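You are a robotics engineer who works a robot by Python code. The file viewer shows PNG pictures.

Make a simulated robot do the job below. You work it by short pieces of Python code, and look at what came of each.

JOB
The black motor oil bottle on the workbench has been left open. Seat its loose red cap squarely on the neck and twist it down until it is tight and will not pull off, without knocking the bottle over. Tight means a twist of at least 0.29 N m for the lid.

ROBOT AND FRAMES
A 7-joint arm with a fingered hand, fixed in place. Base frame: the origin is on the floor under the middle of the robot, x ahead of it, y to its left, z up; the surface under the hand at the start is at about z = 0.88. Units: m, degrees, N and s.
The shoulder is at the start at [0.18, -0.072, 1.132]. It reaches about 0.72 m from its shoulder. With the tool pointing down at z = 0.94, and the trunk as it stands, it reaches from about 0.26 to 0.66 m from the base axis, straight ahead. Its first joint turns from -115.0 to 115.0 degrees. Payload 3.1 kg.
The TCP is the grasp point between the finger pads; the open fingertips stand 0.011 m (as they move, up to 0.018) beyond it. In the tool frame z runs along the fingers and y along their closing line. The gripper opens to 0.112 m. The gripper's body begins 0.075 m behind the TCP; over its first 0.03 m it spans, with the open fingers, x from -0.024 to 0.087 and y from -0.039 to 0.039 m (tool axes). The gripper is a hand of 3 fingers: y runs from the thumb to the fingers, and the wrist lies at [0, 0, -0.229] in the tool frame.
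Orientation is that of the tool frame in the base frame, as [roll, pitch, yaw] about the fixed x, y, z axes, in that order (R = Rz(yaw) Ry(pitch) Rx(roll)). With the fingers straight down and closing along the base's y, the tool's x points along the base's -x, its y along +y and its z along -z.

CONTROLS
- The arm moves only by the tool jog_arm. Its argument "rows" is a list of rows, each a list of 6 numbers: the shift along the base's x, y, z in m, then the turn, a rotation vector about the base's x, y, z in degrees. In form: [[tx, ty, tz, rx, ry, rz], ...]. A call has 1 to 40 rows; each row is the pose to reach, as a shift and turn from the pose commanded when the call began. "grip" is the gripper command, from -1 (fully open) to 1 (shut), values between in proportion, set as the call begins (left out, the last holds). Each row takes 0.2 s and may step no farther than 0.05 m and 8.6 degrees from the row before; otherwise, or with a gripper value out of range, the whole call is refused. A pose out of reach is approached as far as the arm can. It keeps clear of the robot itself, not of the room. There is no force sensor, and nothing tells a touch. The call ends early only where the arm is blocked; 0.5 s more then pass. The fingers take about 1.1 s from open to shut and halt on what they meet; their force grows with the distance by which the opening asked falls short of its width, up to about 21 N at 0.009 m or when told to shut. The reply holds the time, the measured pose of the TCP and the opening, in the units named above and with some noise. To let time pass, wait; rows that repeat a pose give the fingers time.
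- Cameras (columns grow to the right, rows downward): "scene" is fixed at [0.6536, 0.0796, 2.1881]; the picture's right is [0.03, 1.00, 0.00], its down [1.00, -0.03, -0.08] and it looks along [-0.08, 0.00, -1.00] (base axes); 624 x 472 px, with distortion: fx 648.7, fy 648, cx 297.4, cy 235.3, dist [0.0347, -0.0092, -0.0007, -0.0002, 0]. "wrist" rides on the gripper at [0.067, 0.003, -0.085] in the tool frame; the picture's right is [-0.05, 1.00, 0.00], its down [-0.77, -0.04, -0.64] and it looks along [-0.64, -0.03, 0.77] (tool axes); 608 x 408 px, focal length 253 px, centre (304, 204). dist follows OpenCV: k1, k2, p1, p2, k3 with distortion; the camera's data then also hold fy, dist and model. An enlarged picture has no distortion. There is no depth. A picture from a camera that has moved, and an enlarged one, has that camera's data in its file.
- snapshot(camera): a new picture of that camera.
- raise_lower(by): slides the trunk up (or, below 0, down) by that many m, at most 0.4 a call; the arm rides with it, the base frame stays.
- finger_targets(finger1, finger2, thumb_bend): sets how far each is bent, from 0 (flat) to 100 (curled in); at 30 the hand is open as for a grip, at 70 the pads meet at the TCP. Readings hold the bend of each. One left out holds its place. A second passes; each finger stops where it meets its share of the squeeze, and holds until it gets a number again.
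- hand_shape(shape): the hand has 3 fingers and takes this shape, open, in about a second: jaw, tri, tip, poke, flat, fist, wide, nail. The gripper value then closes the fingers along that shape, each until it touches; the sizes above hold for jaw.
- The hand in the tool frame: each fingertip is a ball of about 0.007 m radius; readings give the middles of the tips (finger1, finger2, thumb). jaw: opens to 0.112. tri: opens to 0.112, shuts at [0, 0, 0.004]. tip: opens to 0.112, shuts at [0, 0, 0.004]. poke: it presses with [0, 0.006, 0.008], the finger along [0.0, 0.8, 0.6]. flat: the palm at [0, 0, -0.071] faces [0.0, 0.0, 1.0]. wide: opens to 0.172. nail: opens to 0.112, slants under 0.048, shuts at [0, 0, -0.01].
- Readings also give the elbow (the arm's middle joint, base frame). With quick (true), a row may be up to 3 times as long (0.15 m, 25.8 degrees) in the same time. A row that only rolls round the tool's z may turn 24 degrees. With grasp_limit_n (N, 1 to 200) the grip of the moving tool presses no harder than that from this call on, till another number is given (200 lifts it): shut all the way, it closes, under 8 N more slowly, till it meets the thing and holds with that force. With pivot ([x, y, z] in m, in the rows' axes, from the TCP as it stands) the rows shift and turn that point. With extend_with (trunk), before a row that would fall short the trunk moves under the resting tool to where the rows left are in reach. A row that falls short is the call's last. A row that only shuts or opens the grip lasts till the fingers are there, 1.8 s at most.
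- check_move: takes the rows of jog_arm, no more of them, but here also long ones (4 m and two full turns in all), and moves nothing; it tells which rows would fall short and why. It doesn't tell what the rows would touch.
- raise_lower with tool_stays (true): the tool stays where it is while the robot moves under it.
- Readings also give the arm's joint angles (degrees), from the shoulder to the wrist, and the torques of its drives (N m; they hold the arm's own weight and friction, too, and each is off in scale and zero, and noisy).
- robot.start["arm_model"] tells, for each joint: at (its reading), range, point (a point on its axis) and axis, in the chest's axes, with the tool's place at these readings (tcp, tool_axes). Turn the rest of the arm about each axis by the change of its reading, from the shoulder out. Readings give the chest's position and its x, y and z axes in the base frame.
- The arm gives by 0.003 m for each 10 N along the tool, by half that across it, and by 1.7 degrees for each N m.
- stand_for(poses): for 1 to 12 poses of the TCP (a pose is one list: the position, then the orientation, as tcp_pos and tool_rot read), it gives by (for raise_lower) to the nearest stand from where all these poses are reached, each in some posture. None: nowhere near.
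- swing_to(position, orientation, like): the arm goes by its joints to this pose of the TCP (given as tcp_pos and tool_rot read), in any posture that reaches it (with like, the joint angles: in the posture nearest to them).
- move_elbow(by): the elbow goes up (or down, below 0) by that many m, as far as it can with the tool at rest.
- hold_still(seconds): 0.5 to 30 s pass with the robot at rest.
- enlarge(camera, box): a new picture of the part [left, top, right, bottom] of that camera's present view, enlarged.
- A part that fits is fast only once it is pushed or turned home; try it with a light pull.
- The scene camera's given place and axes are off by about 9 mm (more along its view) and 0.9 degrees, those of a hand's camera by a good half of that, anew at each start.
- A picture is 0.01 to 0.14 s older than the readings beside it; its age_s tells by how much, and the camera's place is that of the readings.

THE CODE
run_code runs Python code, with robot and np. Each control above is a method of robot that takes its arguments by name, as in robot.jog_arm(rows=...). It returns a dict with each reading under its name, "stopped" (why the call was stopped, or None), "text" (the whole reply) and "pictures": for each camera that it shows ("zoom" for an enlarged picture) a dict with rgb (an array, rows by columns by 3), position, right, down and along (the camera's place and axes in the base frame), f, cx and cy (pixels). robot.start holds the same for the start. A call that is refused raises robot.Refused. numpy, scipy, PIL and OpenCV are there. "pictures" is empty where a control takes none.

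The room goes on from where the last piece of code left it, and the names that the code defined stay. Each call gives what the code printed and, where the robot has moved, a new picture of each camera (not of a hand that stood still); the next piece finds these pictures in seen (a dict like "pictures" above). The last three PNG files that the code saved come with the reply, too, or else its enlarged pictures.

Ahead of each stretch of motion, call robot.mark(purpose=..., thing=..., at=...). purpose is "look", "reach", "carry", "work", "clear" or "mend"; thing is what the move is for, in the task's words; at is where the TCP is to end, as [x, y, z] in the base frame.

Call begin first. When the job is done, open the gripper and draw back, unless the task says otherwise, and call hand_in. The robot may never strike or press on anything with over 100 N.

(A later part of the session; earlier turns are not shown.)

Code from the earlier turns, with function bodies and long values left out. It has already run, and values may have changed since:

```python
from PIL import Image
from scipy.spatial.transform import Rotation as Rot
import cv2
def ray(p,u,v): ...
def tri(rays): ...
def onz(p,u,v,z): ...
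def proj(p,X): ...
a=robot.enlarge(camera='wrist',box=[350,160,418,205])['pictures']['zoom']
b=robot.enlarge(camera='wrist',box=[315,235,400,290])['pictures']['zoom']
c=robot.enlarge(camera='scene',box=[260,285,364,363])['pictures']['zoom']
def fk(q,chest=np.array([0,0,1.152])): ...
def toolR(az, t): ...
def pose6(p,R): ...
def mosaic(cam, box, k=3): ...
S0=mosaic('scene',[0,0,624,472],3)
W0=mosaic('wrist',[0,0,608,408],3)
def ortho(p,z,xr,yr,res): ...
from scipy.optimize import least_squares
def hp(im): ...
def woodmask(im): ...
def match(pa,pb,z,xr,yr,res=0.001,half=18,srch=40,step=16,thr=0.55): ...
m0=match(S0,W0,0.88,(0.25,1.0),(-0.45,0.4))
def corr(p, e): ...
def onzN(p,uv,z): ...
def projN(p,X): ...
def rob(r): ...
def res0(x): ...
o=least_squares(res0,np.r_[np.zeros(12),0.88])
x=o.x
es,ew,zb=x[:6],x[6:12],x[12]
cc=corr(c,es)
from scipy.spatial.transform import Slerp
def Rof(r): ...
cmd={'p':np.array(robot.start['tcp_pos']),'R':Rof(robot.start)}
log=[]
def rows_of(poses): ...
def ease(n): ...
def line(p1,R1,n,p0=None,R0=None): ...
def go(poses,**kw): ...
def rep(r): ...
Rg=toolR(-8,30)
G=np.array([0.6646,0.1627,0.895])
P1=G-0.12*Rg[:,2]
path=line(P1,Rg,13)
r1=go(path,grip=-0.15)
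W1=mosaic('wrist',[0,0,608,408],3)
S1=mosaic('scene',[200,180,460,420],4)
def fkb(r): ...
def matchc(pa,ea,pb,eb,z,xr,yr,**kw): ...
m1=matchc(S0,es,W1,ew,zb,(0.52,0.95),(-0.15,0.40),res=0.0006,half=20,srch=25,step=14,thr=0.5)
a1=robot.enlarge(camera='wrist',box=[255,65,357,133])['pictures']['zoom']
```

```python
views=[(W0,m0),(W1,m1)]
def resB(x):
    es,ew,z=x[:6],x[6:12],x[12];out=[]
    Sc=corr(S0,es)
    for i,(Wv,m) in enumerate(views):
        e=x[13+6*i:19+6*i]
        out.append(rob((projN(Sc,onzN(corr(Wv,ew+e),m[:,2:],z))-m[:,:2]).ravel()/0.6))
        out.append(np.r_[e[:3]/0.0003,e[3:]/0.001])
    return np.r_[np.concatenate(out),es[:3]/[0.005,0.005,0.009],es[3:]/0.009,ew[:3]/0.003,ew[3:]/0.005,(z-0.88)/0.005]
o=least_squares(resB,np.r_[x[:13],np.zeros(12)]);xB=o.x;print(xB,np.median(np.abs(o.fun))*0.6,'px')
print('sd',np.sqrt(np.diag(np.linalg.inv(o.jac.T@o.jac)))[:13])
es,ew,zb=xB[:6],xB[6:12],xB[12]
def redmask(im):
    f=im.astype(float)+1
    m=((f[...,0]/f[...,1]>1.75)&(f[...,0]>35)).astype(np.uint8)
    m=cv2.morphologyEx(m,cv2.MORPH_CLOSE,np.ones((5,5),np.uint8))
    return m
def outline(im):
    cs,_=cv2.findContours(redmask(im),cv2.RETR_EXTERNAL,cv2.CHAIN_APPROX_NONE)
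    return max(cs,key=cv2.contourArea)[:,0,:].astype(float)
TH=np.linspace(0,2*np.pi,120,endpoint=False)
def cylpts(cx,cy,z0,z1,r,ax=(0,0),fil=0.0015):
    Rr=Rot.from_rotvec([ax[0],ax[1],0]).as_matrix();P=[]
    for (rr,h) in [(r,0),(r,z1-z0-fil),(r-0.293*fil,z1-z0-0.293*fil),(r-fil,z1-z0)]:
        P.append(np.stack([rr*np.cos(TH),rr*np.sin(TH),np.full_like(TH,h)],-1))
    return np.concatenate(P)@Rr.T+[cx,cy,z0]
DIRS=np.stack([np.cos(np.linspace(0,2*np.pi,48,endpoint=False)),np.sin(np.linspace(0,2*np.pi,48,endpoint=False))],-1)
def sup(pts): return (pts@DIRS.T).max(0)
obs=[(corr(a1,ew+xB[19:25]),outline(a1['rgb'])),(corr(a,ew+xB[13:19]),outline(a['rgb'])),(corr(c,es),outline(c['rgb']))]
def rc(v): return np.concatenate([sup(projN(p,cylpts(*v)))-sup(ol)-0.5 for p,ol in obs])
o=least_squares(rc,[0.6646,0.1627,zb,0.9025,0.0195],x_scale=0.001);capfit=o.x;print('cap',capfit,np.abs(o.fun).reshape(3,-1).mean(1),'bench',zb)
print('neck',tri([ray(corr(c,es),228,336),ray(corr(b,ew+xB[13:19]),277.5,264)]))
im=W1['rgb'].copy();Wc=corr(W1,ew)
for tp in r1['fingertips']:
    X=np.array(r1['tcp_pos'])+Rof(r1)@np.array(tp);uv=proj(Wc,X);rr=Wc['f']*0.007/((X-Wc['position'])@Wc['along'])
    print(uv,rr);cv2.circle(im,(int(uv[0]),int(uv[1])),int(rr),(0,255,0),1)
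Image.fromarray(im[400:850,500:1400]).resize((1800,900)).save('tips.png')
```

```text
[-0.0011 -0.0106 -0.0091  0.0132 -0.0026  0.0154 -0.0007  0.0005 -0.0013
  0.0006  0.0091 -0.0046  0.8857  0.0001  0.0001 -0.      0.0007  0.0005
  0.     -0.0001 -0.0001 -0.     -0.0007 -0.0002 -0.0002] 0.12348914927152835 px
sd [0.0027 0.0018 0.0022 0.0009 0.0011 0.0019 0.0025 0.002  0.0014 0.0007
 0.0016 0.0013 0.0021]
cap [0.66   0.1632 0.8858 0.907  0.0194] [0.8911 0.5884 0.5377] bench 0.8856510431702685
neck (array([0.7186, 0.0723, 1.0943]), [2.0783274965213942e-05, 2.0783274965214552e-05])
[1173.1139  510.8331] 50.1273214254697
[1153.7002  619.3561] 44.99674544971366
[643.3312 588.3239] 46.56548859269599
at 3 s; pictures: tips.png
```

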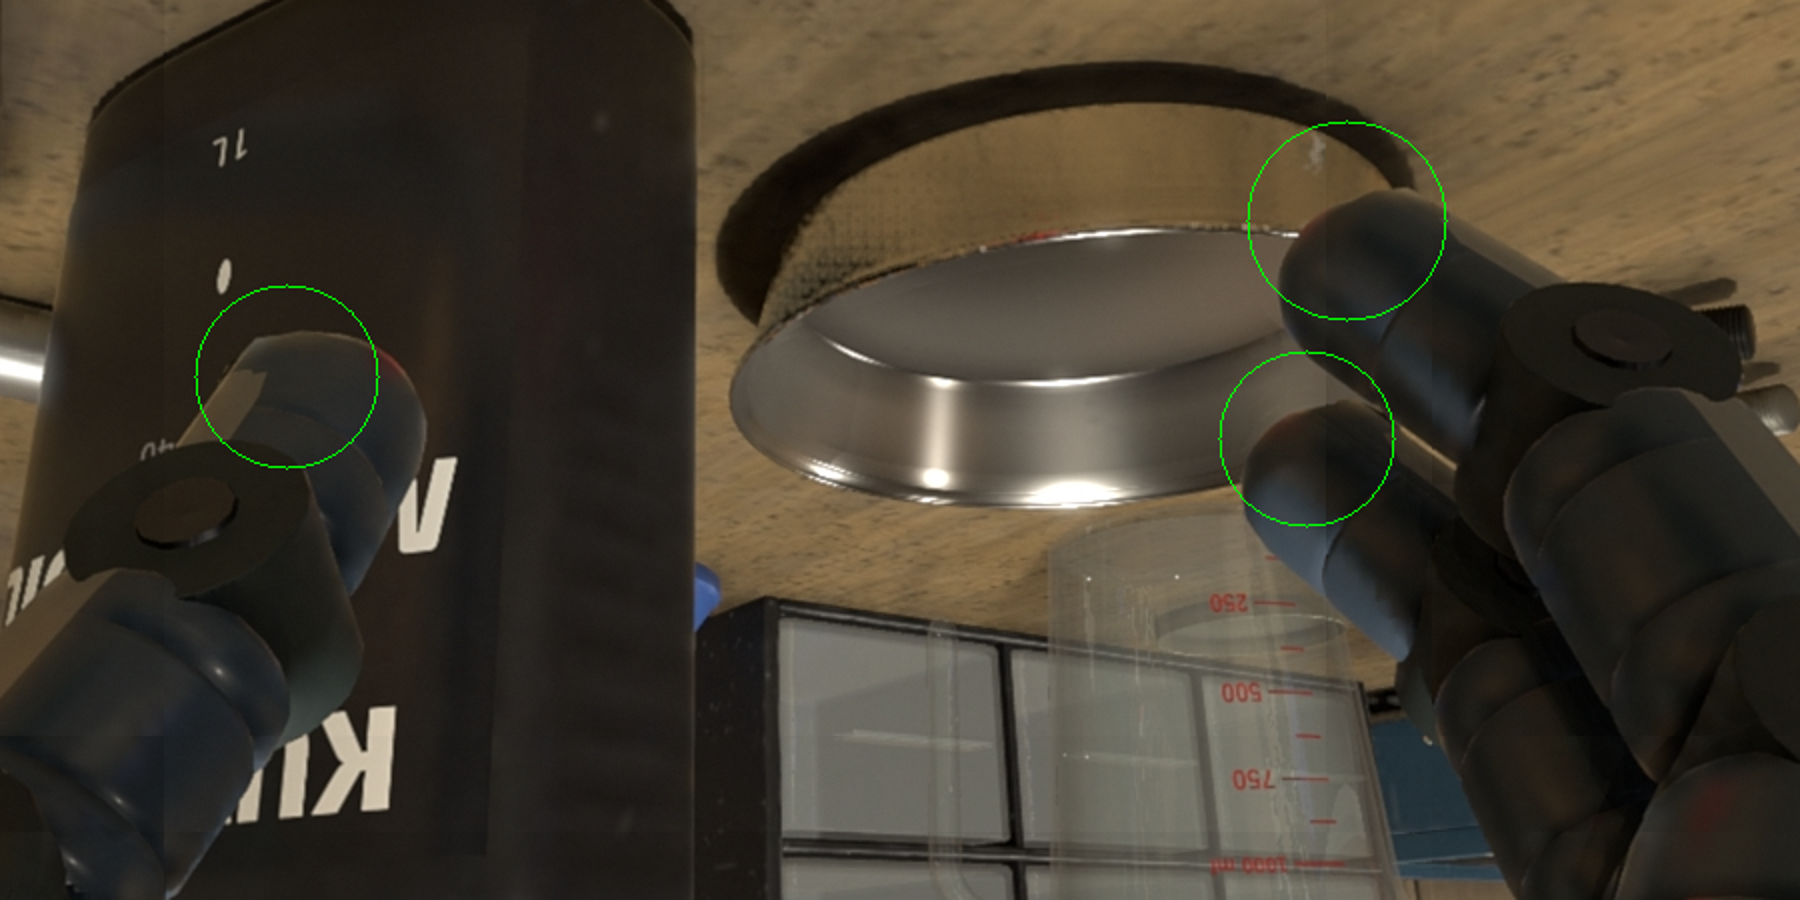

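```python
mounts=[]
def addmount(r,Wv):
    R=Rof(r);mounts.append((R.T@(Wv['position']-r['tcp_pos']),R.T@np.array([Wv['right'],Wv['down'],Wv['along']]).T))
addmount(robot.start,W0);addmount(r1,W1)
def mount():
    return np.mean([m[0] for m in mounts],0),Rot.from_matrix([m[1] for m in mounts]).mean().as_matrix()
def toolcam(f=759,cx=912,cy=612):
    t,C=mount();return dict(position=t,right=C[:,0],down=C[:,1],along=C[:,2],f=f,cx=cx,cy=cy)
def tcp_from_cam(Wv):
    t,C=mount();Cw=np.array([Wv['right'],Wv['down'],Wv['along']]).T
    R=Rot.from_matrix(Cw@C.T).as_matrix();return Wv['position']-R@t,R
tipobs=[([0.010,0.0380,0.004],(1188,541)),([-0.010,0.0380,0.004],(1164,644)),([0,-0.0393,0.004],(667.5,611.5))]
def resC(x):
    Tc=corr(toolcam(),x[6:12])
    return np.r_[resB(x),np.concatenate([(proj(Tc,X)-uv)/7 for X,uv in tipobs])]
o=least_squares(resC,xB);xC=o.x;print(xC,o.fun[-6:]*7)
print('sd',np.sqrt(np.diag(np.linalg.inv(o.jac.T@o.jac)))[:13])
es,ew,zb=xC[:6],xC[6:12],xC[12]
obs=[(corr(a1,ew+xC[19:25]),outline(a1['rgb'])),(corr(a,ew+xC[13:19]),outline(a['rgb'])),(corr(c,es),outline(c['rgb']))]
o=least_squares(rc,capfit,x_scale=0.001);capfit=o.x;print('cap',capfit,np.abs(o.fun).reshape(3,-1).mean(1),'bench',zb)
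print('neck',tri([ray(corr(c,es),228,336),ray(corr(b,ew+xC[13:19]),277.5,264)]))
print(tcp_from_cam(W1)[0]-cmd['p'],tcp_from_cam(W0)[0]-robot.start['tcp_pos'])
im=W0['rgb'].copy();Tc=corr(toolcam(),ew)
for tp in [[0.01,0.0625,0.004],[-0.01,0.0625,0.004],[0,-0.064,0.0035]]:
    X=np.array(tp);uv=proj(Tc,X);rr=759*0.007/((X-Tc['position'])@Tc['along'])
    cv2.circle(im,(int(uv[0]),int(uv[1])),int(rr),(0,255,0),1)
Image.fromarray(im[400:800,350:1550]).resize((1800,600)).save('tips.png')
```

```text
[-0.0026 -0.0131 -0.0112  0.0132 -0.003   0.0165 -0.0028 -0.0034 -0.0027
  0.0006  0.0081 -0.004   0.8818  0.      0.0001  0.      0.0007  0.0006
  0.0003 -0.     -0.0001 -0.     -0.0008 -0.0003 -0.0004] [ 1.6273 -3.6899  1.1227 -0.9336 -5.1429 -0.6037]
sd [0.0015 0.0014 0.0015 0.0009 0.0011 0.0016 0.0006 0.0006 0.0009 0.0007
 0.0014 0.0012 0.0008]
cap [0.6578 0.1615 0.8819 0.9032 0.0195] [0.8976 0.6004 0.5489] bench 0.8817863540977348
neck (array([0.7166, 0.0702, 1.0915]), [5.488809982094872e-05, 5.488809982093399e-05])
[-0.002  -0.0023  0.0002] [ 0.0002 -0.0002 -0.0002]
at 3 s; pictures: tips.png
```

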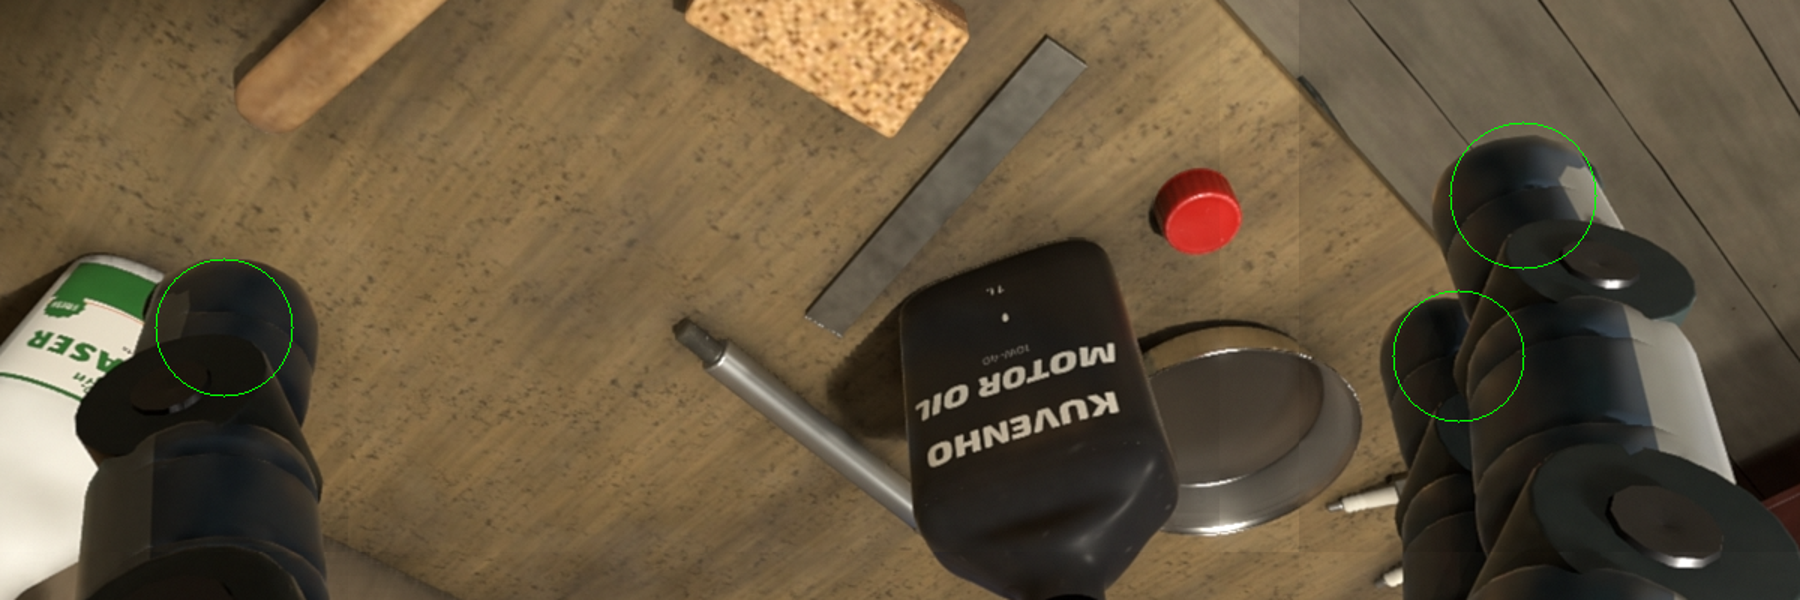

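```python
off=np.array([-0.002,-0.0023,0.0002])
G=np.array([capfit[0],capfit[1],0.8954])
Pg=G-0.004*Rg[:,2]
robot.mark(purpose='reach',thing='red cap',at=[float(v) for v in Pg])
r2=go(line(Pg-off,Rg,7))
W2=mosaic('wrist',[150,100,460,300],3)
s2=robot.enlarge(camera='scene',box=[290,260,394,338])['pictures']['zoom']
addmount(r2,W2)
pt,Rt=tcp_from_cam(W2);print('tcp from cam',pt,pt-Pg,Rot.from_matrix(Rt@Rg.T).as_rotvec(degrees=True))
im=W2['rgb'].copy();Wc=corr(W2,ew)
for uv in projN(Wc,cylpts(*capfit))[::2]: cv2.circle(im,(int(uv[0]),int(uv[1])),1,(0,255,0),-1)
Image.fromarray(im).save('w2.png');Image.fromarray(s2['rgb']).save('s2.png')
```

```text
t 5.6 stopped None tcp [0.6571, 0.1624, 0.8998] err mm [-0.6846 -1.7183  1.1359] rot err [ 0.1857  0.0746 -0.1002]
  w 0.0638 bend [47.0, 47.0, 47.0] tips [[0.0097, 0.0377, 0.0041], [-0.0098, 0.0381, 0.0037], [-0.0007, -0.0396, 0.0039]]
  q [15.0, -46.8, 61.6, 73.6, -43.6, 27.6, -13.9] tau [-0.27, 0.39, -10.23, -3.13, -0.11, -0.04, -0.02]
tcp from cam [0.6571 0.1622 0.8995] [0.0013 0.0004 0.0006] [ 0.0768  0.0632 -0.1628]
at 6 s; pictures: scene, wrist, w2.png, s2.png
```

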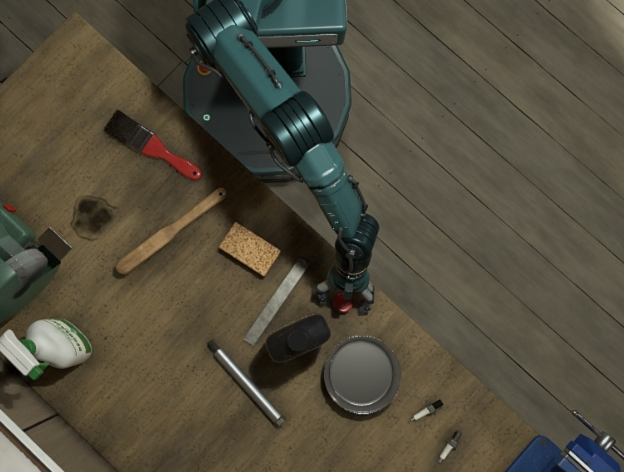

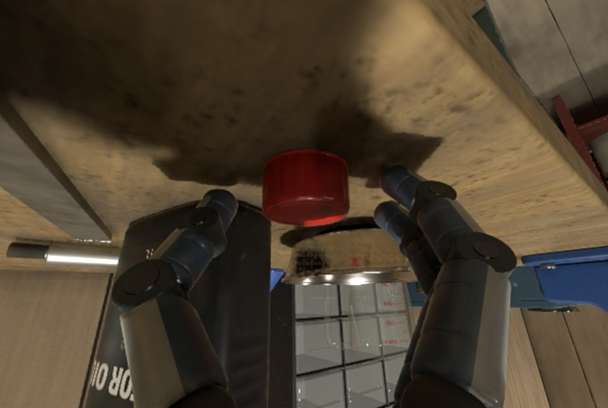

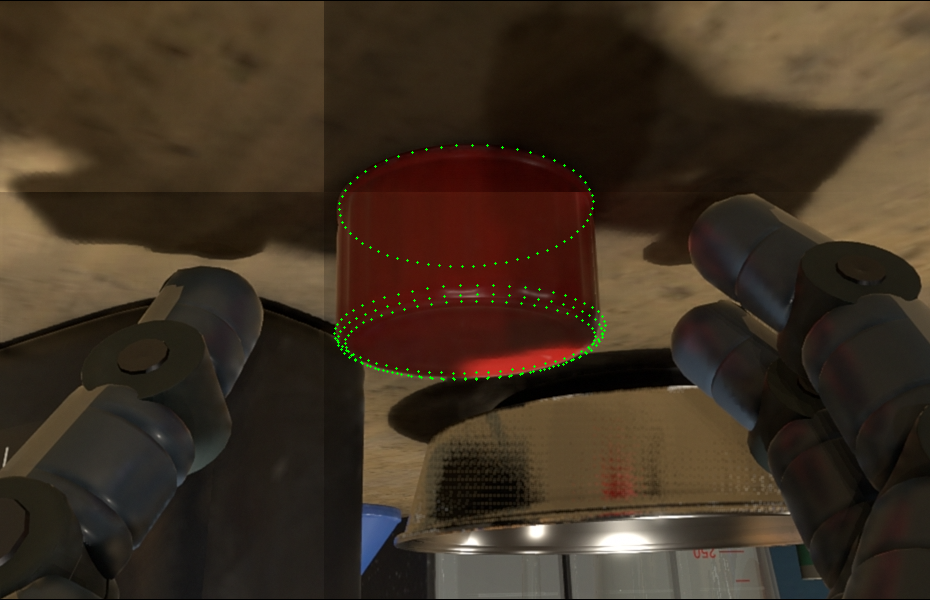

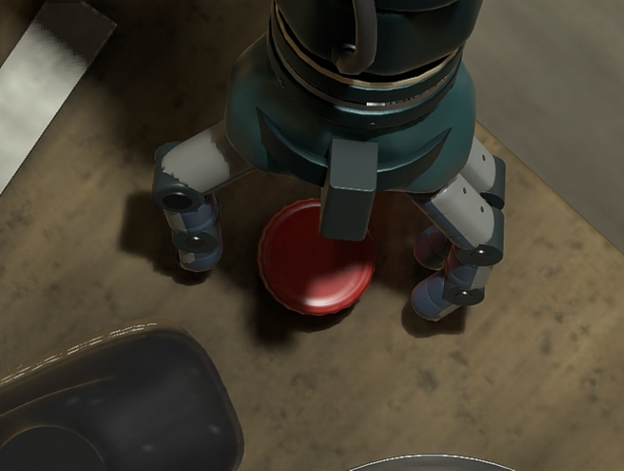

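```python
pc=cmd['p']+np.array([-0.0013,-0.0003,-0.0006])
r3=go([(pc,Rg)]*4,grip=1,grasp_limit_n=12)
W3=mosaic('wrist',[200,120,410,260],4)
s3=robot.enlarge(camera='scene',box=[290,260,394,338])['pictures']['zoom']
addmount(r3,W3)
pt,Rt=tcp_from_cam(W3);print('tcp from cam',pt,pt-Pg,Rot.from_matrix(Rt@Rg.T).as_rotvec(degrees=True))
im=W3['rgb'].copy();Wc=corr(W3,ew)
for uv in projN(Wc,cylpts(*capfit))[::2]: cv2.circle(im,(int(uv[0]),int(uv[1])),1,(0,255,0),-1)
Image.fromarray(im).save('w2.png');Image.fromarray(s3['rgb']).save('s2.png')
```

```text
t 6.9 stopped None tcp [0.6557, 0.1623, 0.8981] err mm [-0.7846 -1.5183  0.0359] rot err [ 0.1715 -0.0243  0.    ]
  w 0.0355 bend [57.0, 57.0, 57.0] tips [[0.01, 0.024, 0.004], [-0.0096, 0.0241, 0.0053], [0.0, -0.026, 0.0038]]
  q [15.2, -47.0, 61.4, 73.9, -43.8, 27.5, -13.6] tau [0.25, 0.09, -10.33, -3.13, -0.18, -0.03, 0.02]
tcp from cam [0.6557 0.1634 0.8985] [-0.0001  0.0015 -0.0003] [ 0.1388  0.0757 -0.0769]
at 7 s; pictures: scene, wrist, w2.png, s2.png
```

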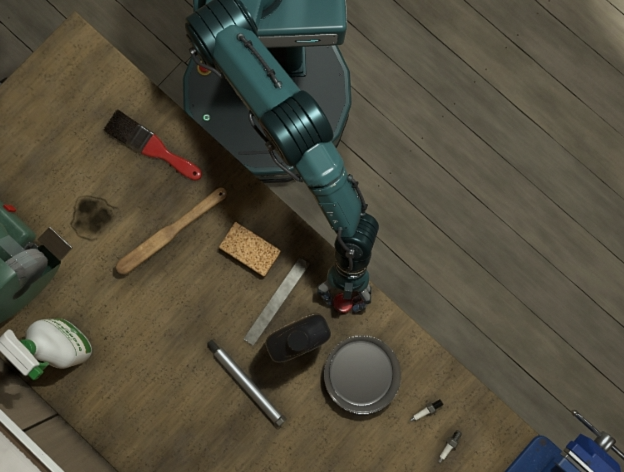

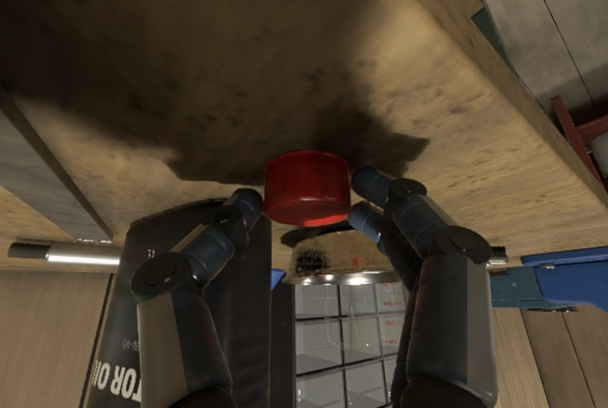

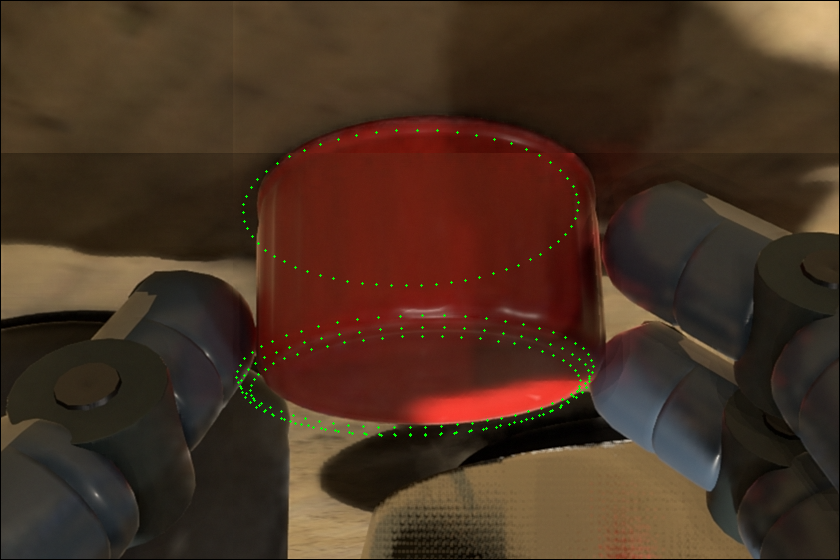

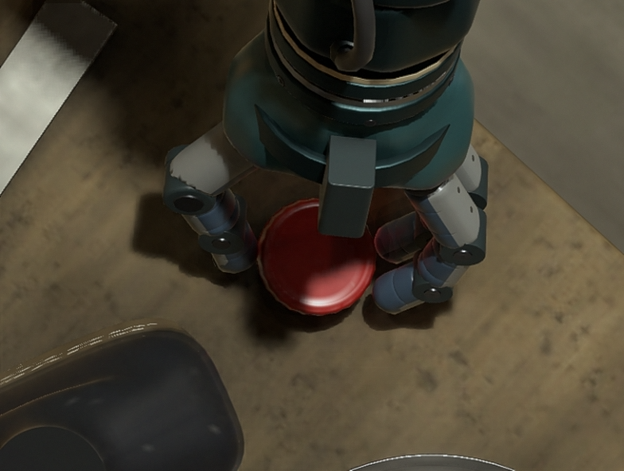

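```python
def toolview(z):
    t,C=mount();p=dict(z);p.update(position=t,right=C[:,0],down=C[:,1],along=C[:,2]);return corr(p,ew)
def worldview(z,p_,R_):
    q=toolview(z);q.update(position=p_+R_@q['position'],right=R_@q['right'],down=R_@q['down'],along=R_@q['along']);return q
capz3=robot.enlarge(camera='wrist',box=[250,135,364,245])['pictures']['zoom']
robot.mark(purpose='carry',thing='red cap',at=[0.715,0.069,1.105])
r4=robot.raise_lower(by=0.12);cmd['p']=cmd['p']+[0,0,0.12];log.append(r4);rep(r4);print(r4['text'])
capz4=robot.enlarge(camera='wrist',box=[250,135,364,245])['pictures']['zoom']
Image.fromarray(np.hstack([capz3['rgb'],capz4['rgb']])).save('cap34.png')
N=np.array([0.7166,0.0702,1.0915])
for t in (30,35,40,45):
    ok=[]
    for az in range(-60,75,5):
        R_=toolR(az,t);p_=np.array([N[0],N[1],1.088])-0.004*R_[:,2]-off
        R1_=toolR(6,t);p1_=np.array([N[0],N[1],1.088])-0.004*R1_[:,2]-off
        tx=robot.check_move(rows=rows_of([(p1_,R1_),(p_,R_)]))['text']
        ok.append((az,'every row' in tx))
    print(t,[a_ for a_,k in ok if k])
print(tx)
```

```text
t 8.8 stopped None tcp [0.6566, 0.1626, 1.0186] err mm [ 0.1154 -1.2183  0.5359] rot err [ 0.0857 -0.0121 -0.05  ]
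  w 0.0329 bend [58.0, 59.0, 58.0] tips [[0.0097, 0.0234, 0.0034], [-0.0104, 0.0228, 0.0031], [-0.0007, -0.0244, 0.003]]
  q [15.4, -47.2, 61.3, 74.1, -43.9, 27.4, -13.5] tau [0.64, 0.07, -10.63, -2.79, -0.15, -0.09, 0.0]
time_s: 8.8
tcp_pos: [0.6566, 0.1626, 1.0186]
tool_rot: [179.9, 30.0, 171.9]
grip_width: 0.0329
shape: jaw
bend: [58.0, 59.0, 58.0]
fingertips: [[0.0097, 0.0234, 0.0034], [-0.0104, 0.0228, 0.0031], [-0.0007, -0.0244, 0.003]]
joint angles: [15.4, -47.2, 61.3, 74.1, -43.9, 27.4, -13.5]
joint torques: [0.64, 0.07, -10.63, -2.79, -0.15, -0.09, 0.0]
elbow: [0.3859, 0.0792, 1.3558]
trunk travel left (down, up): [-0.849, 0.141]
chest position: [0.0026, 0.0025, 1.2728]
chest axes: [[1.0, 0.0, -0.0021], [0.0, 1.0, -0.0016], [0.0021, 0.0016, 1.0]]
30 [-55, -50, -45, -40, -35, -30, -25, -20, -15, -10, -5, 0, 5, 10, 15, 20, 25, 30, 35, 40, 45, 50, 55, 60, 65]
35 [-55, -50, -45, -40, -35, -30, -25, -20, -15, -10, -5, 0, 5, 10, 15, 20, 25, 30, 35, 40, 45, 50, 55, 60, 65, 70]
40 [-60, -55, -50, -45, -40, -35, -30, -25, -20, -15, -10, -5, 0, 5, 10, 15, 20, 25, 30, 35, 40, 45, 50, 55, 60, 65, 70]
45 [-60, -55, -50, -45, -40, -35, -30, -25, -20, -15, -10, -5, 0, 5, 10, 15, 20, 25, 30, 35, 40, 45, 50, 55, 60, 65, 70]
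every row is in reach
fingertips at the last pose, as now bent (base frame): [[0.694, 0.073, 1.081], [0.699, 0.086, 1.096], [0.74, 0.063, 1.089]]
at 9 s; pictures: scene, wrist, cap34.png
```

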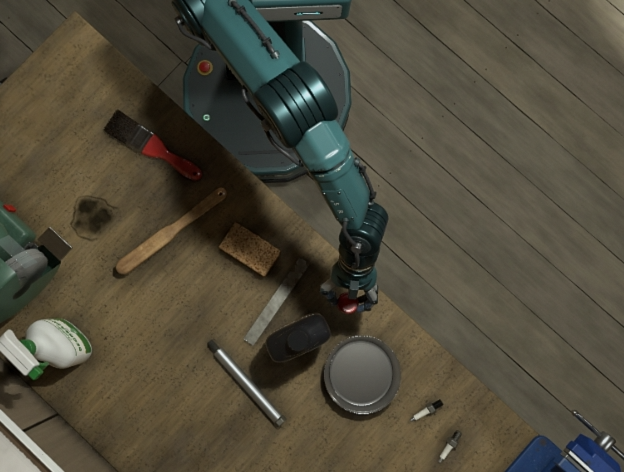

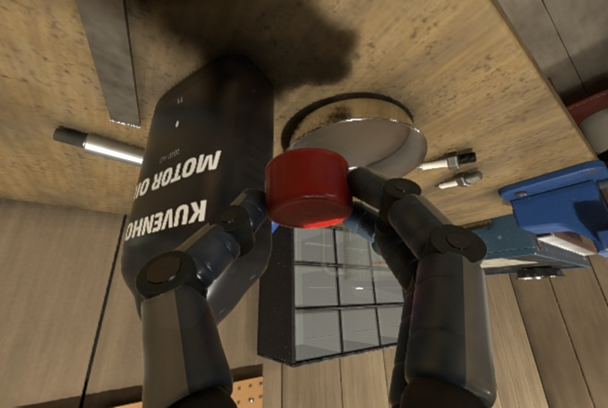

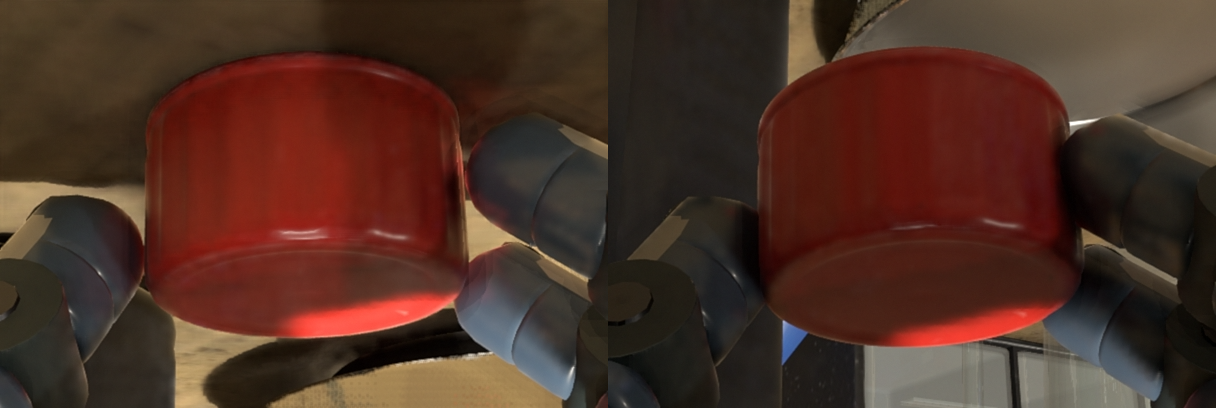

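```python
def edgepts(im):
    f=cv2.GaussianBlur(im,(0,0),1.0).astype(float)+1
    m=((f[...,0]/f[...,1]>1.62)&(f[...,0]/f[...,2]>1.5)&(f[...,0]>30)).astype(np.uint8)
    m=cv2.morphologyEx(m,cv2.MORPH_OPEN,np.ones((5,5),np.uint8))
    cs,_=cv2.findContours(m,cv2.RETR_EXTERNAL,cv2.CHAIN_APPROX_NONE)
    return max(cs,key=cv2.contourArea)[:,0,:].astype(float)
def capmodel(cen,ax,r=0.0195,h=0.0213,ft=0.0015,fb=0.001,rt=None):
    rt=r if rt is None else rt
    Rr=Rot.from_rotvec([ax[0],ax[1],0]).as_matrix();P=[]
    for (rr,hh) in [(r-fb,0),(r-0.293*fb,0.293*fb),(r,fb),(rt,h-ft),(rt-0.293*ft,h-0.293*ft),(rt-ft,h)]:
        P.append(np.stack([rr*np.cos(TH),rr*np.sin(TH),np.full_like(TH,hh-h/2)],-1))
    return np.concatenate(P)@Rr.T+cen
def silres(p,P,pts):
    uv=projN(p,P).astype(np.float32);hull=cv2.convexHull(uv)[:,0,:].astype(float)
    e=np.roll(hull,-1,0)-hull;n=np.stack([e[:,1],-e[:,0]],-1);n/=np.linalg.norm(n,axis=1)[:,None]+1e-12
    if ((hull.mean(0)-hull[0])@n[0])>0:n=-n
    return ((pts[:,None,:]-hull[None])*n[None]).sum(-1).max(1)+0.5
def num_ls(fun,x0,sc):
    def jac(x): return np.stack([(fun(x+np.eye(len(x))[i]*sc[i])-fun(x-np.eye(len(x))[i]*sc[i]))/(2*sc[i]) for i in range(len(x))],-1)
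    return least_squares(fun,x0,jac=jac,x_scale=sc)
P3=np.array([0.6558,0.1622,0.8985])
V3=worldview(capz3,P3,Rg);V4=worldview(capz4,P3,Rg)
e3=edgepts(capz3['rgb'])[::3];e4=edgepts(capz4['rgb'])[::3]
f3=lambda v: np.r_[rob(silres(V3,capmodel(v[:3],(0,0),0.0195,v[3],v[4],v[5],v[6]),e3)),(v[3]-0.0213)/0.0005,(v[4]-0.0015)/0.001,(v[5]-0.001)/0.001]
o3=num_ls(f3,np.array([0.6578,0.1615,0.8925,0.0213,0.0015,0.001,0.0195]),np.full(7,5e-5));print(o3.x,np.abs(o3.fun).mean())
shape=dict(r=0.0195,h=o3.x[3],ft=o3.x[4],fb=o3.x[5],rt=o3.x[6])
def fitcap(V,e,x0):
    o=num_ls(lambda v: rob(silres(V,capmodel(v[:3],v[3:5],**shape),e)),np.r_[x0,0,0],np.r_[np.full(3,5e-5),2e-3,2e-3])
    print('cap',o.x[:3],'tilt deg',np.degrees(o.x[3:]),'res',np.abs(o.fun).mean());return o.x
v3=fitcap(V3,e3,o3.x[:3]);v4=fitcap(V4,e4,o3.x[:3])
def draw(V,P,e=None):
    im=np.clip(V['rgb'].astype(float)**0.8*3.4,0,255).astype(np.uint8).copy()
    if e is not None:
        for uv in e: cv2.circle(im,(int(uv[0]),int(uv[1])),0,(255,255,0),-1)
    for uv in projN(V,P)[::3]: cv2.circle(im,(int(round(uv[0])),int(round(uv[1]))),1,(0,255,0),-1)
    return im
Image.fromarray(np.hstack([draw(V3,capmodel(v3[:3],v3[3:],**shape),e3),draw(V4,capmodel(v4[:3],v4[3:],**shape),e4)])).save('fit.png')
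s4=robot.enlarge(camera='scene',box=[296,264,400,342])['pictures']['zoom'];Image.fromarray(s4['rgb']).save('s4.png')
```

```text
[ 0.6474  0.1645  0.8964  0.0185  0.0036 -0.      0.0185] 3.2128457788076576
cap [0.6471 0.1646 0.8965] tilt deg [0.1688 0.3798] res 3.2358679314881496
cap [0.6555 0.1629 0.8929] tilt deg [ -2.3845 -12.2382] res 2.0425729494123486
at 9 s; pictures: fit.png, s4.png
```

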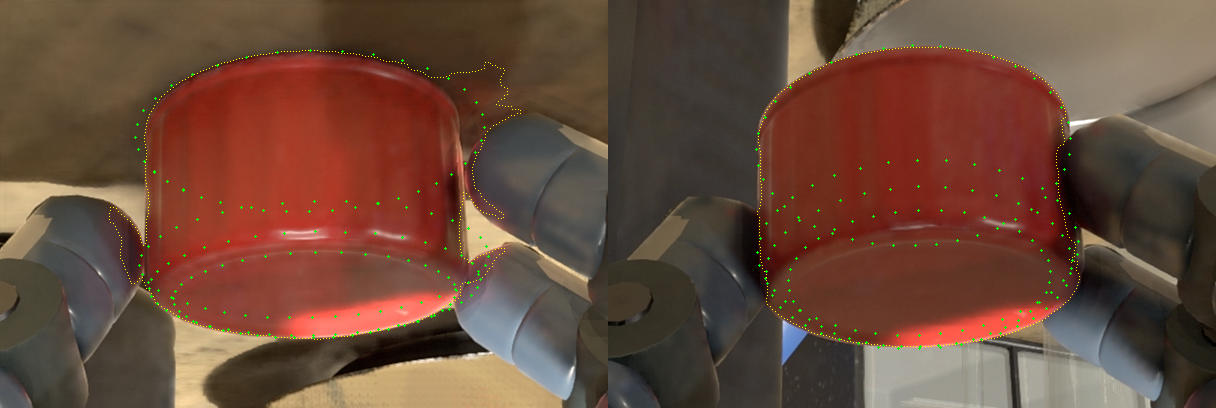

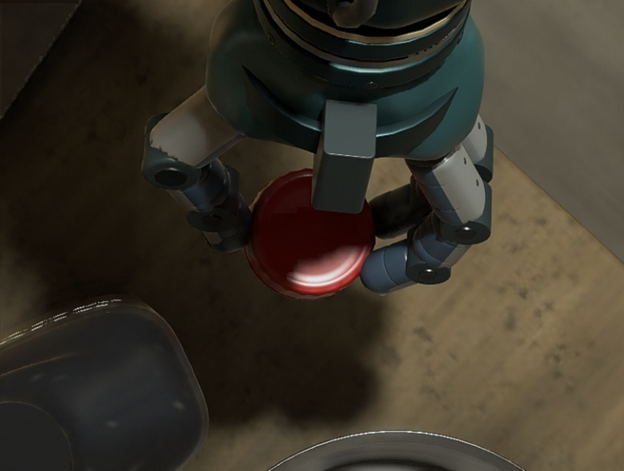

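```python
from scipy.ndimage import map_coordinates
def hullsamp(p,P,n=160):
    hull=cv2.convexHull(projN(p,P).astype(np.float32))[:,0,:].astype(float)
    hc=np.vstack([hull,hull[:1]]);s=np.r_[0,np.cumsum(np.linalg.norm(np.diff(hc,axis=0),axis=1))]
    ss=np.linspace(0,s[-1],n,endpoint=False);pts=np.stack([np.interp(ss,s,hc[:,0]),np.interp(ss,s,hc[:,1])],-1)
    tg=np.roll(pts,-1,0)-np.roll(pts,1,0);nn=np.stack([tg[:,1],-tg[:,0]],-1);nn/=np.linalg.norm(nn,axis=1)[:,None]
    if ((pts-pts.mean(0))*nn).sum()<0: nn=-nn
    return pts,nn
def rededges(p,P,w=10,minq=2.0):
    f=cv2.GaussianBlur(p['rgb'].astype(np.float32),(0,0),0.8);ch=f[...,0]-1.15*f[...,1]
    pts,nn=hullsamp(p,P);ts=np.arange(-w,w+0.01,0.25);out=[]
    for q,n in zip(pts,nn):
        xy=q+ts[:,None]*n;v=map_coordinates(ch,[xy[:,1],xy[:,0]],order=1,mode='nearest');g=-(v[4:]-v[:-4])
        k=g.argmax()
        if g[k]>minq and 0<k<len(g)-1: out.append(q+ts[k+2]*n)
    return np.array(out)
def silres(p,P,pts):
    uv=projN(p,P);hull=uv[cv2.convexHull(uv.astype(np.float32),returnPoints=False)[:,0]]
    e=np.roll(hull,-1,0)-hull;n=np.stack([e[:,1],-e[:,0]],-1);n/=np.linalg.norm(n,axis=1)[:,None]+1e-12
    if ((hull.mean(0)-hull[0])@n[0])>0:n=-n
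    return ((pts[:,None,:]-hull[None])*n[None]).sum(-1).max(1)
def cau(r): return np.sign(r)*np.sqrt(np.log1p(r*r))
cen0=np.array([0.6578,0.1615,0.8925])
A1=corr(a1,ew+xC[19:25]);CC=corr(c,es)
ea=rededges(A1,capmodel(cen0,(0,0)),6);ec=rededges(CC,capmodel(cen0,(0,0)),4);e3=rededges(V3,capmodel(cen0,(0,0)),12)
def f3(v):
    sh=dict(r=v[9],h=v[3],ft=v[4],fb=v[5],rt=v[6])
    return np.r_[cau(silres(V3,capmodel(v[:3],(0,0),**sh),e3)),cau(silres(A1,capmodel(cen0+[v[7],v[8],v[12]],(0,0),**sh),ea)),cau(silres(CC,capmodel(cen0+[v[10],v[11],0],(0,0),**sh),ec)),(v[4]-0.0015)/0.001,(v[5]-0.001)/0.001]
o3=num_ls(f3,np.r_[cen0,0.0213,0.0015,0.001,0.0195,0,0,0.0195,0,0,0],np.full(13,5e-5));print(o3.x,np.abs(o3.fun).mean())
shape=dict(r=o3.x[9],h=o3.x[3],ft=o3.x[4],fb=o3.x[5],rt=o3.x[6])
def fitcap(V,x0,w=(14,6,4)):
    v=np.r_[x0,0,0] if len(x0)==3 else np.array(x0)
    for ww in w:
        e=rededges(V,capmodel(v[:3],v[3:5],**shape),ww)
        o=num_ls(lambda v: (rob if ww>10 else cau)(silres(V,capmodel(v[:3],v[3:5],**shape),e)),v,np.r_[np.full(3,5e-5),2e-3,2e-3]);v=o.x
    print('cap',o.x[:3],'tilt deg',np.degrees(o.x[3:]),'res',np.abs(o.fun).mean(),len(e));return o.x,e
v3,e3=fitcap(V3,o3.x[:3]);v4,e4=fitcap(V4,o3.x[:3])
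Image.fromarray(np.hstack([draw(V3,capmodel(v3[:3],v3[3:],**shape),e3),draw(V4,capmodel(v4[:3],v4[3:],**shape),e4)])).resize((1824,612)).save('fit.png')
```

```text
[ 0.6561  0.1624  0.8922  0.0208  0.002   0.0006  0.0188 -0.004   0.0006
  0.0192  0.0001  0.0006  0.004 ] 0.5418347216955399
cap [0.6555 0.1625 0.8921] tilt deg [-0.1733 -1.0731] res 0.4459859606426079 152
cap [0.6555 0.1631 0.8924] tilt deg [-1.8417 -5.3465] res 0.4899096981308061 138
at 9 s; pictures: fit.png
```

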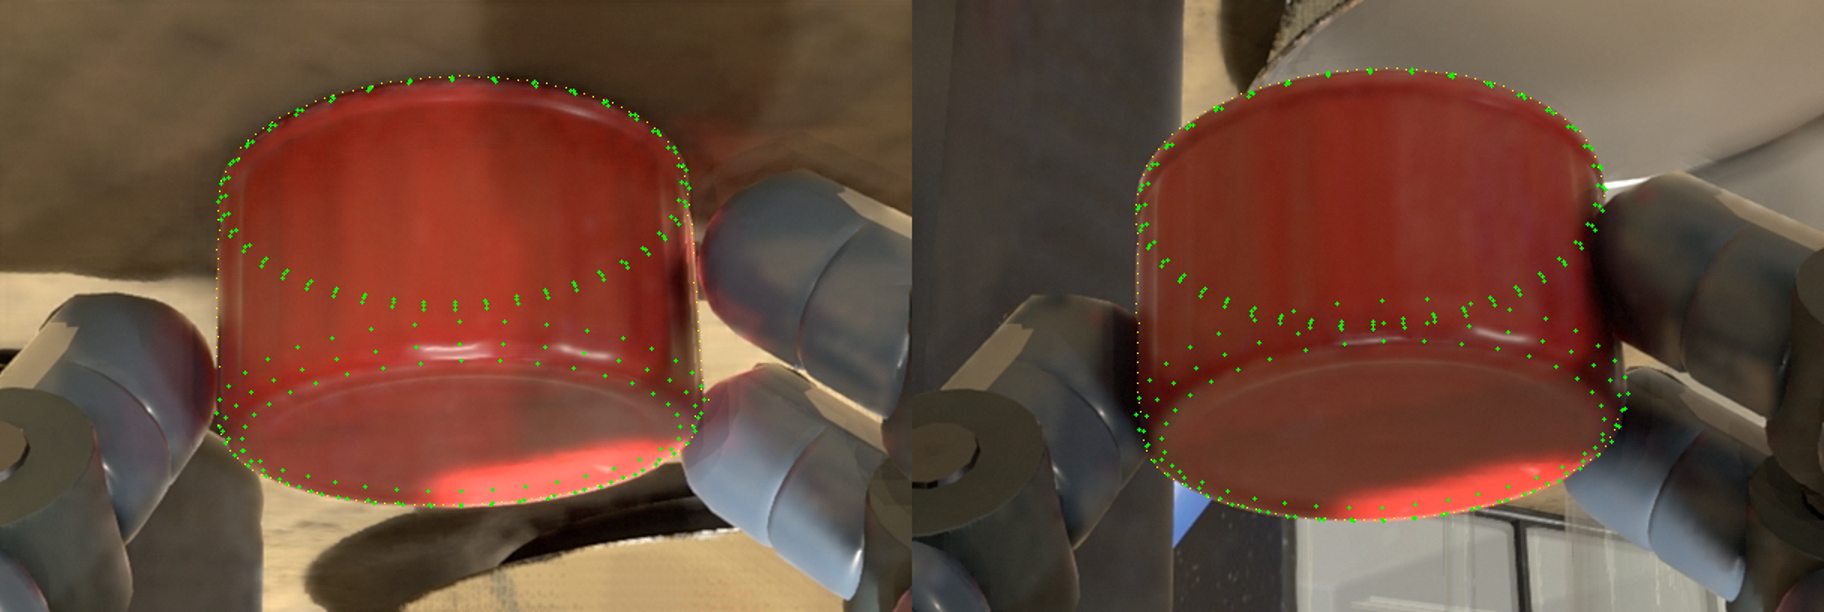

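```python
def inhand(v,p_,R_,bias=(0,0)):
    Rc=Rot.from_rotvec([v[3]-bias[0],v[4]-bias[1],0]).as_matrix()
    return R_.T@(v[:3]-p_),R_.T@Rc[:,2]
ct,nt=inhand(v4,P3,Rg,bias=0.6*v3[3:5]);print('cap in tool',ct,nt)
def levelR(az,nt):
    R_=toolR(az,30);n=R_@nt;ax=np.cross(n,[0,0,1.])
    return Rot.from_rotvec(ax/np.linalg.norm(ax)*np.arccos(n[2])).as_matrix()@R_
off=np.array([-0.0003,-0.0014,0.0003])
Rn=levelR(46,nt);print('tilt',np.degrees(np.arccos(-Rn[2,2])))
Pn=np.array([N[0],N[1],N[2]+shape['h']/2+0.018])-Rn@ct-off
B=[cmd['p'].copy(),cmd['p']+[0,0,0.11],Pn+[-0.022,0.035,0.018],Pn]
sl=Slerp([0,1],Rot.from_matrix([cmd['R'],Rn]))
path=[((1-s)**3*B[0]+3*(1-s)**2*s*B[1]+3*(1-s)*s*s*B[2]+s**3*B[3],sl(min(1,s)).as_matrix()) for s in ease(12)]
def bottledist(X):
    d=X-N;ca,sa=np.cos(np.radians(20.6)),np.sin(np.radians(20.6))
    u,w=abs(d[0]*ca+d[1]*sa),abs(-d[0]*sa+d[1]*ca);best=1
    for z in np.arange(0.88,1.0916,0.002):
        k=np.clip((1.072-z)/0.035,0,1);a_,b_=0.017+k*0.011,0.017+k*0.038
        best=min(best,np.sqrt(max(u-a_,0)**2+max(w-b_,0)**2+(X[2]-z)**2))
    return best
keys=[([0,-0.026,0.004],0.008),([0.01,0.024,0.004],0.008),([-0.01,0.024,0.004],0.008),([0,-0.056,-0.035],0.012),([0.01,0.056,-0.035],0.012),([0.075,0,-0.08],0.025),(ct,0.022)]
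print([round(min(bottledist(p_+R_@np.array(k))-rr for k,rr in keys),3) for p_,R_ in path])
print(robot.check_move(rows=rows_of(path))['text'])
```

```text
cap in tool [0.0035 0.0009 0.005 ] [-0.4241  0.0186 -0.9054]
tilt 25.121810667047544
[np.float64(0.022), np.float64(0.021), np.float64(0.028), np.float64(0.038), np.float64(0.035), np.float64(0.03), np.float64(0.028), np.float64(0.02), np.float64(0.015), np.float64(0.012), np.float64(0.01), np.float64(0.008)]
every row is in reach
fingertips at the last pose, as now bent (base frame): [[0.696, 0.082, 1.119], [0.709, 0.094, 1.127], [0.735, 0.055, 1.123]]
at 9 s; pictures: scene, wrist
```

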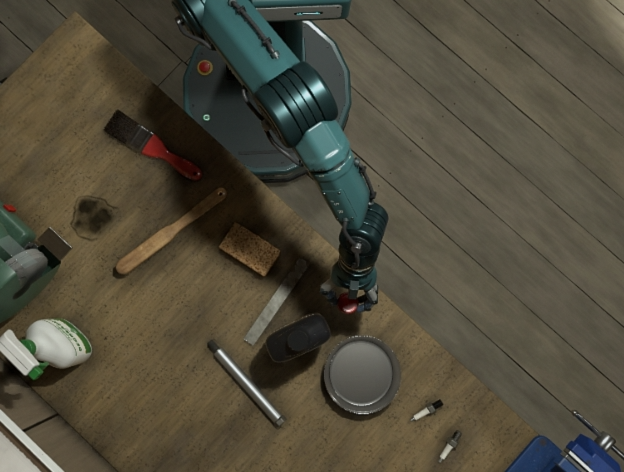

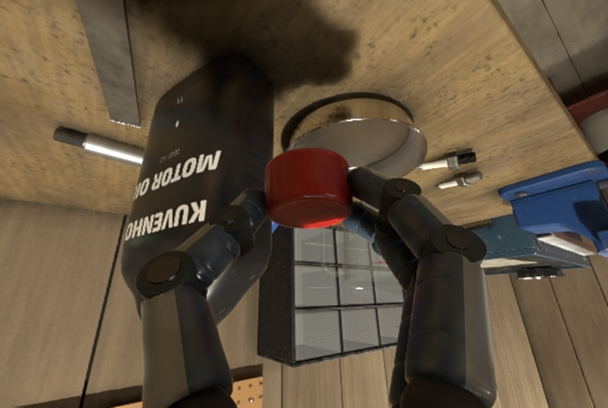

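```python
sref=robot.enlarge(camera='scene',box=[247,300,351,378])['pictures']['zoom']
robot.mark(purpose='carry',thing='red cap',at=[float(v) for v in Pn+off])
r5=go(path)
capz5=robot.enlarge(camera='wrist',box=[250,135,364,245])['pictures']['zoom']
W5=mosaic('wrist',[200,60,410,250],5)
s5=robot.enlarge(camera='scene',box=[247,300,351,378])['pictures']['zoom']
addmount(r5,W5)
Image.fromarray(np.clip(W5['rgb'].astype(float)**0.8*3.4,0,255).astype(np.uint8)).save('w5.png');Image.fromarray(np.hstack([sref['rgb'],s5['rgb']])).save('s5.png')
```

```text
t 12.0 stopped None tcp [0.7172, 0.0712, 1.1256] err mm [-1.1084 -0.4228 -0.0133] rot err [ 0.2096  0.2053 -0.4182]
  w 0.0328 bend [59.0, 59.0, 58.0] tips [[0.0097, 0.0234, 0.0034], [-0.0104, 0.0228, 0.0031], [-0.0007, -0.0244, 0.003]]
  q [15.8, -20.2, 64.7, 36.1, 19.8, 62.0, -137.8] tau [0.58, -0.38, -11.45, -3.32, 0.16, -0.22, 0.07]
at 12 s; pictures: scene, wrist, w5.png, s5.png
```

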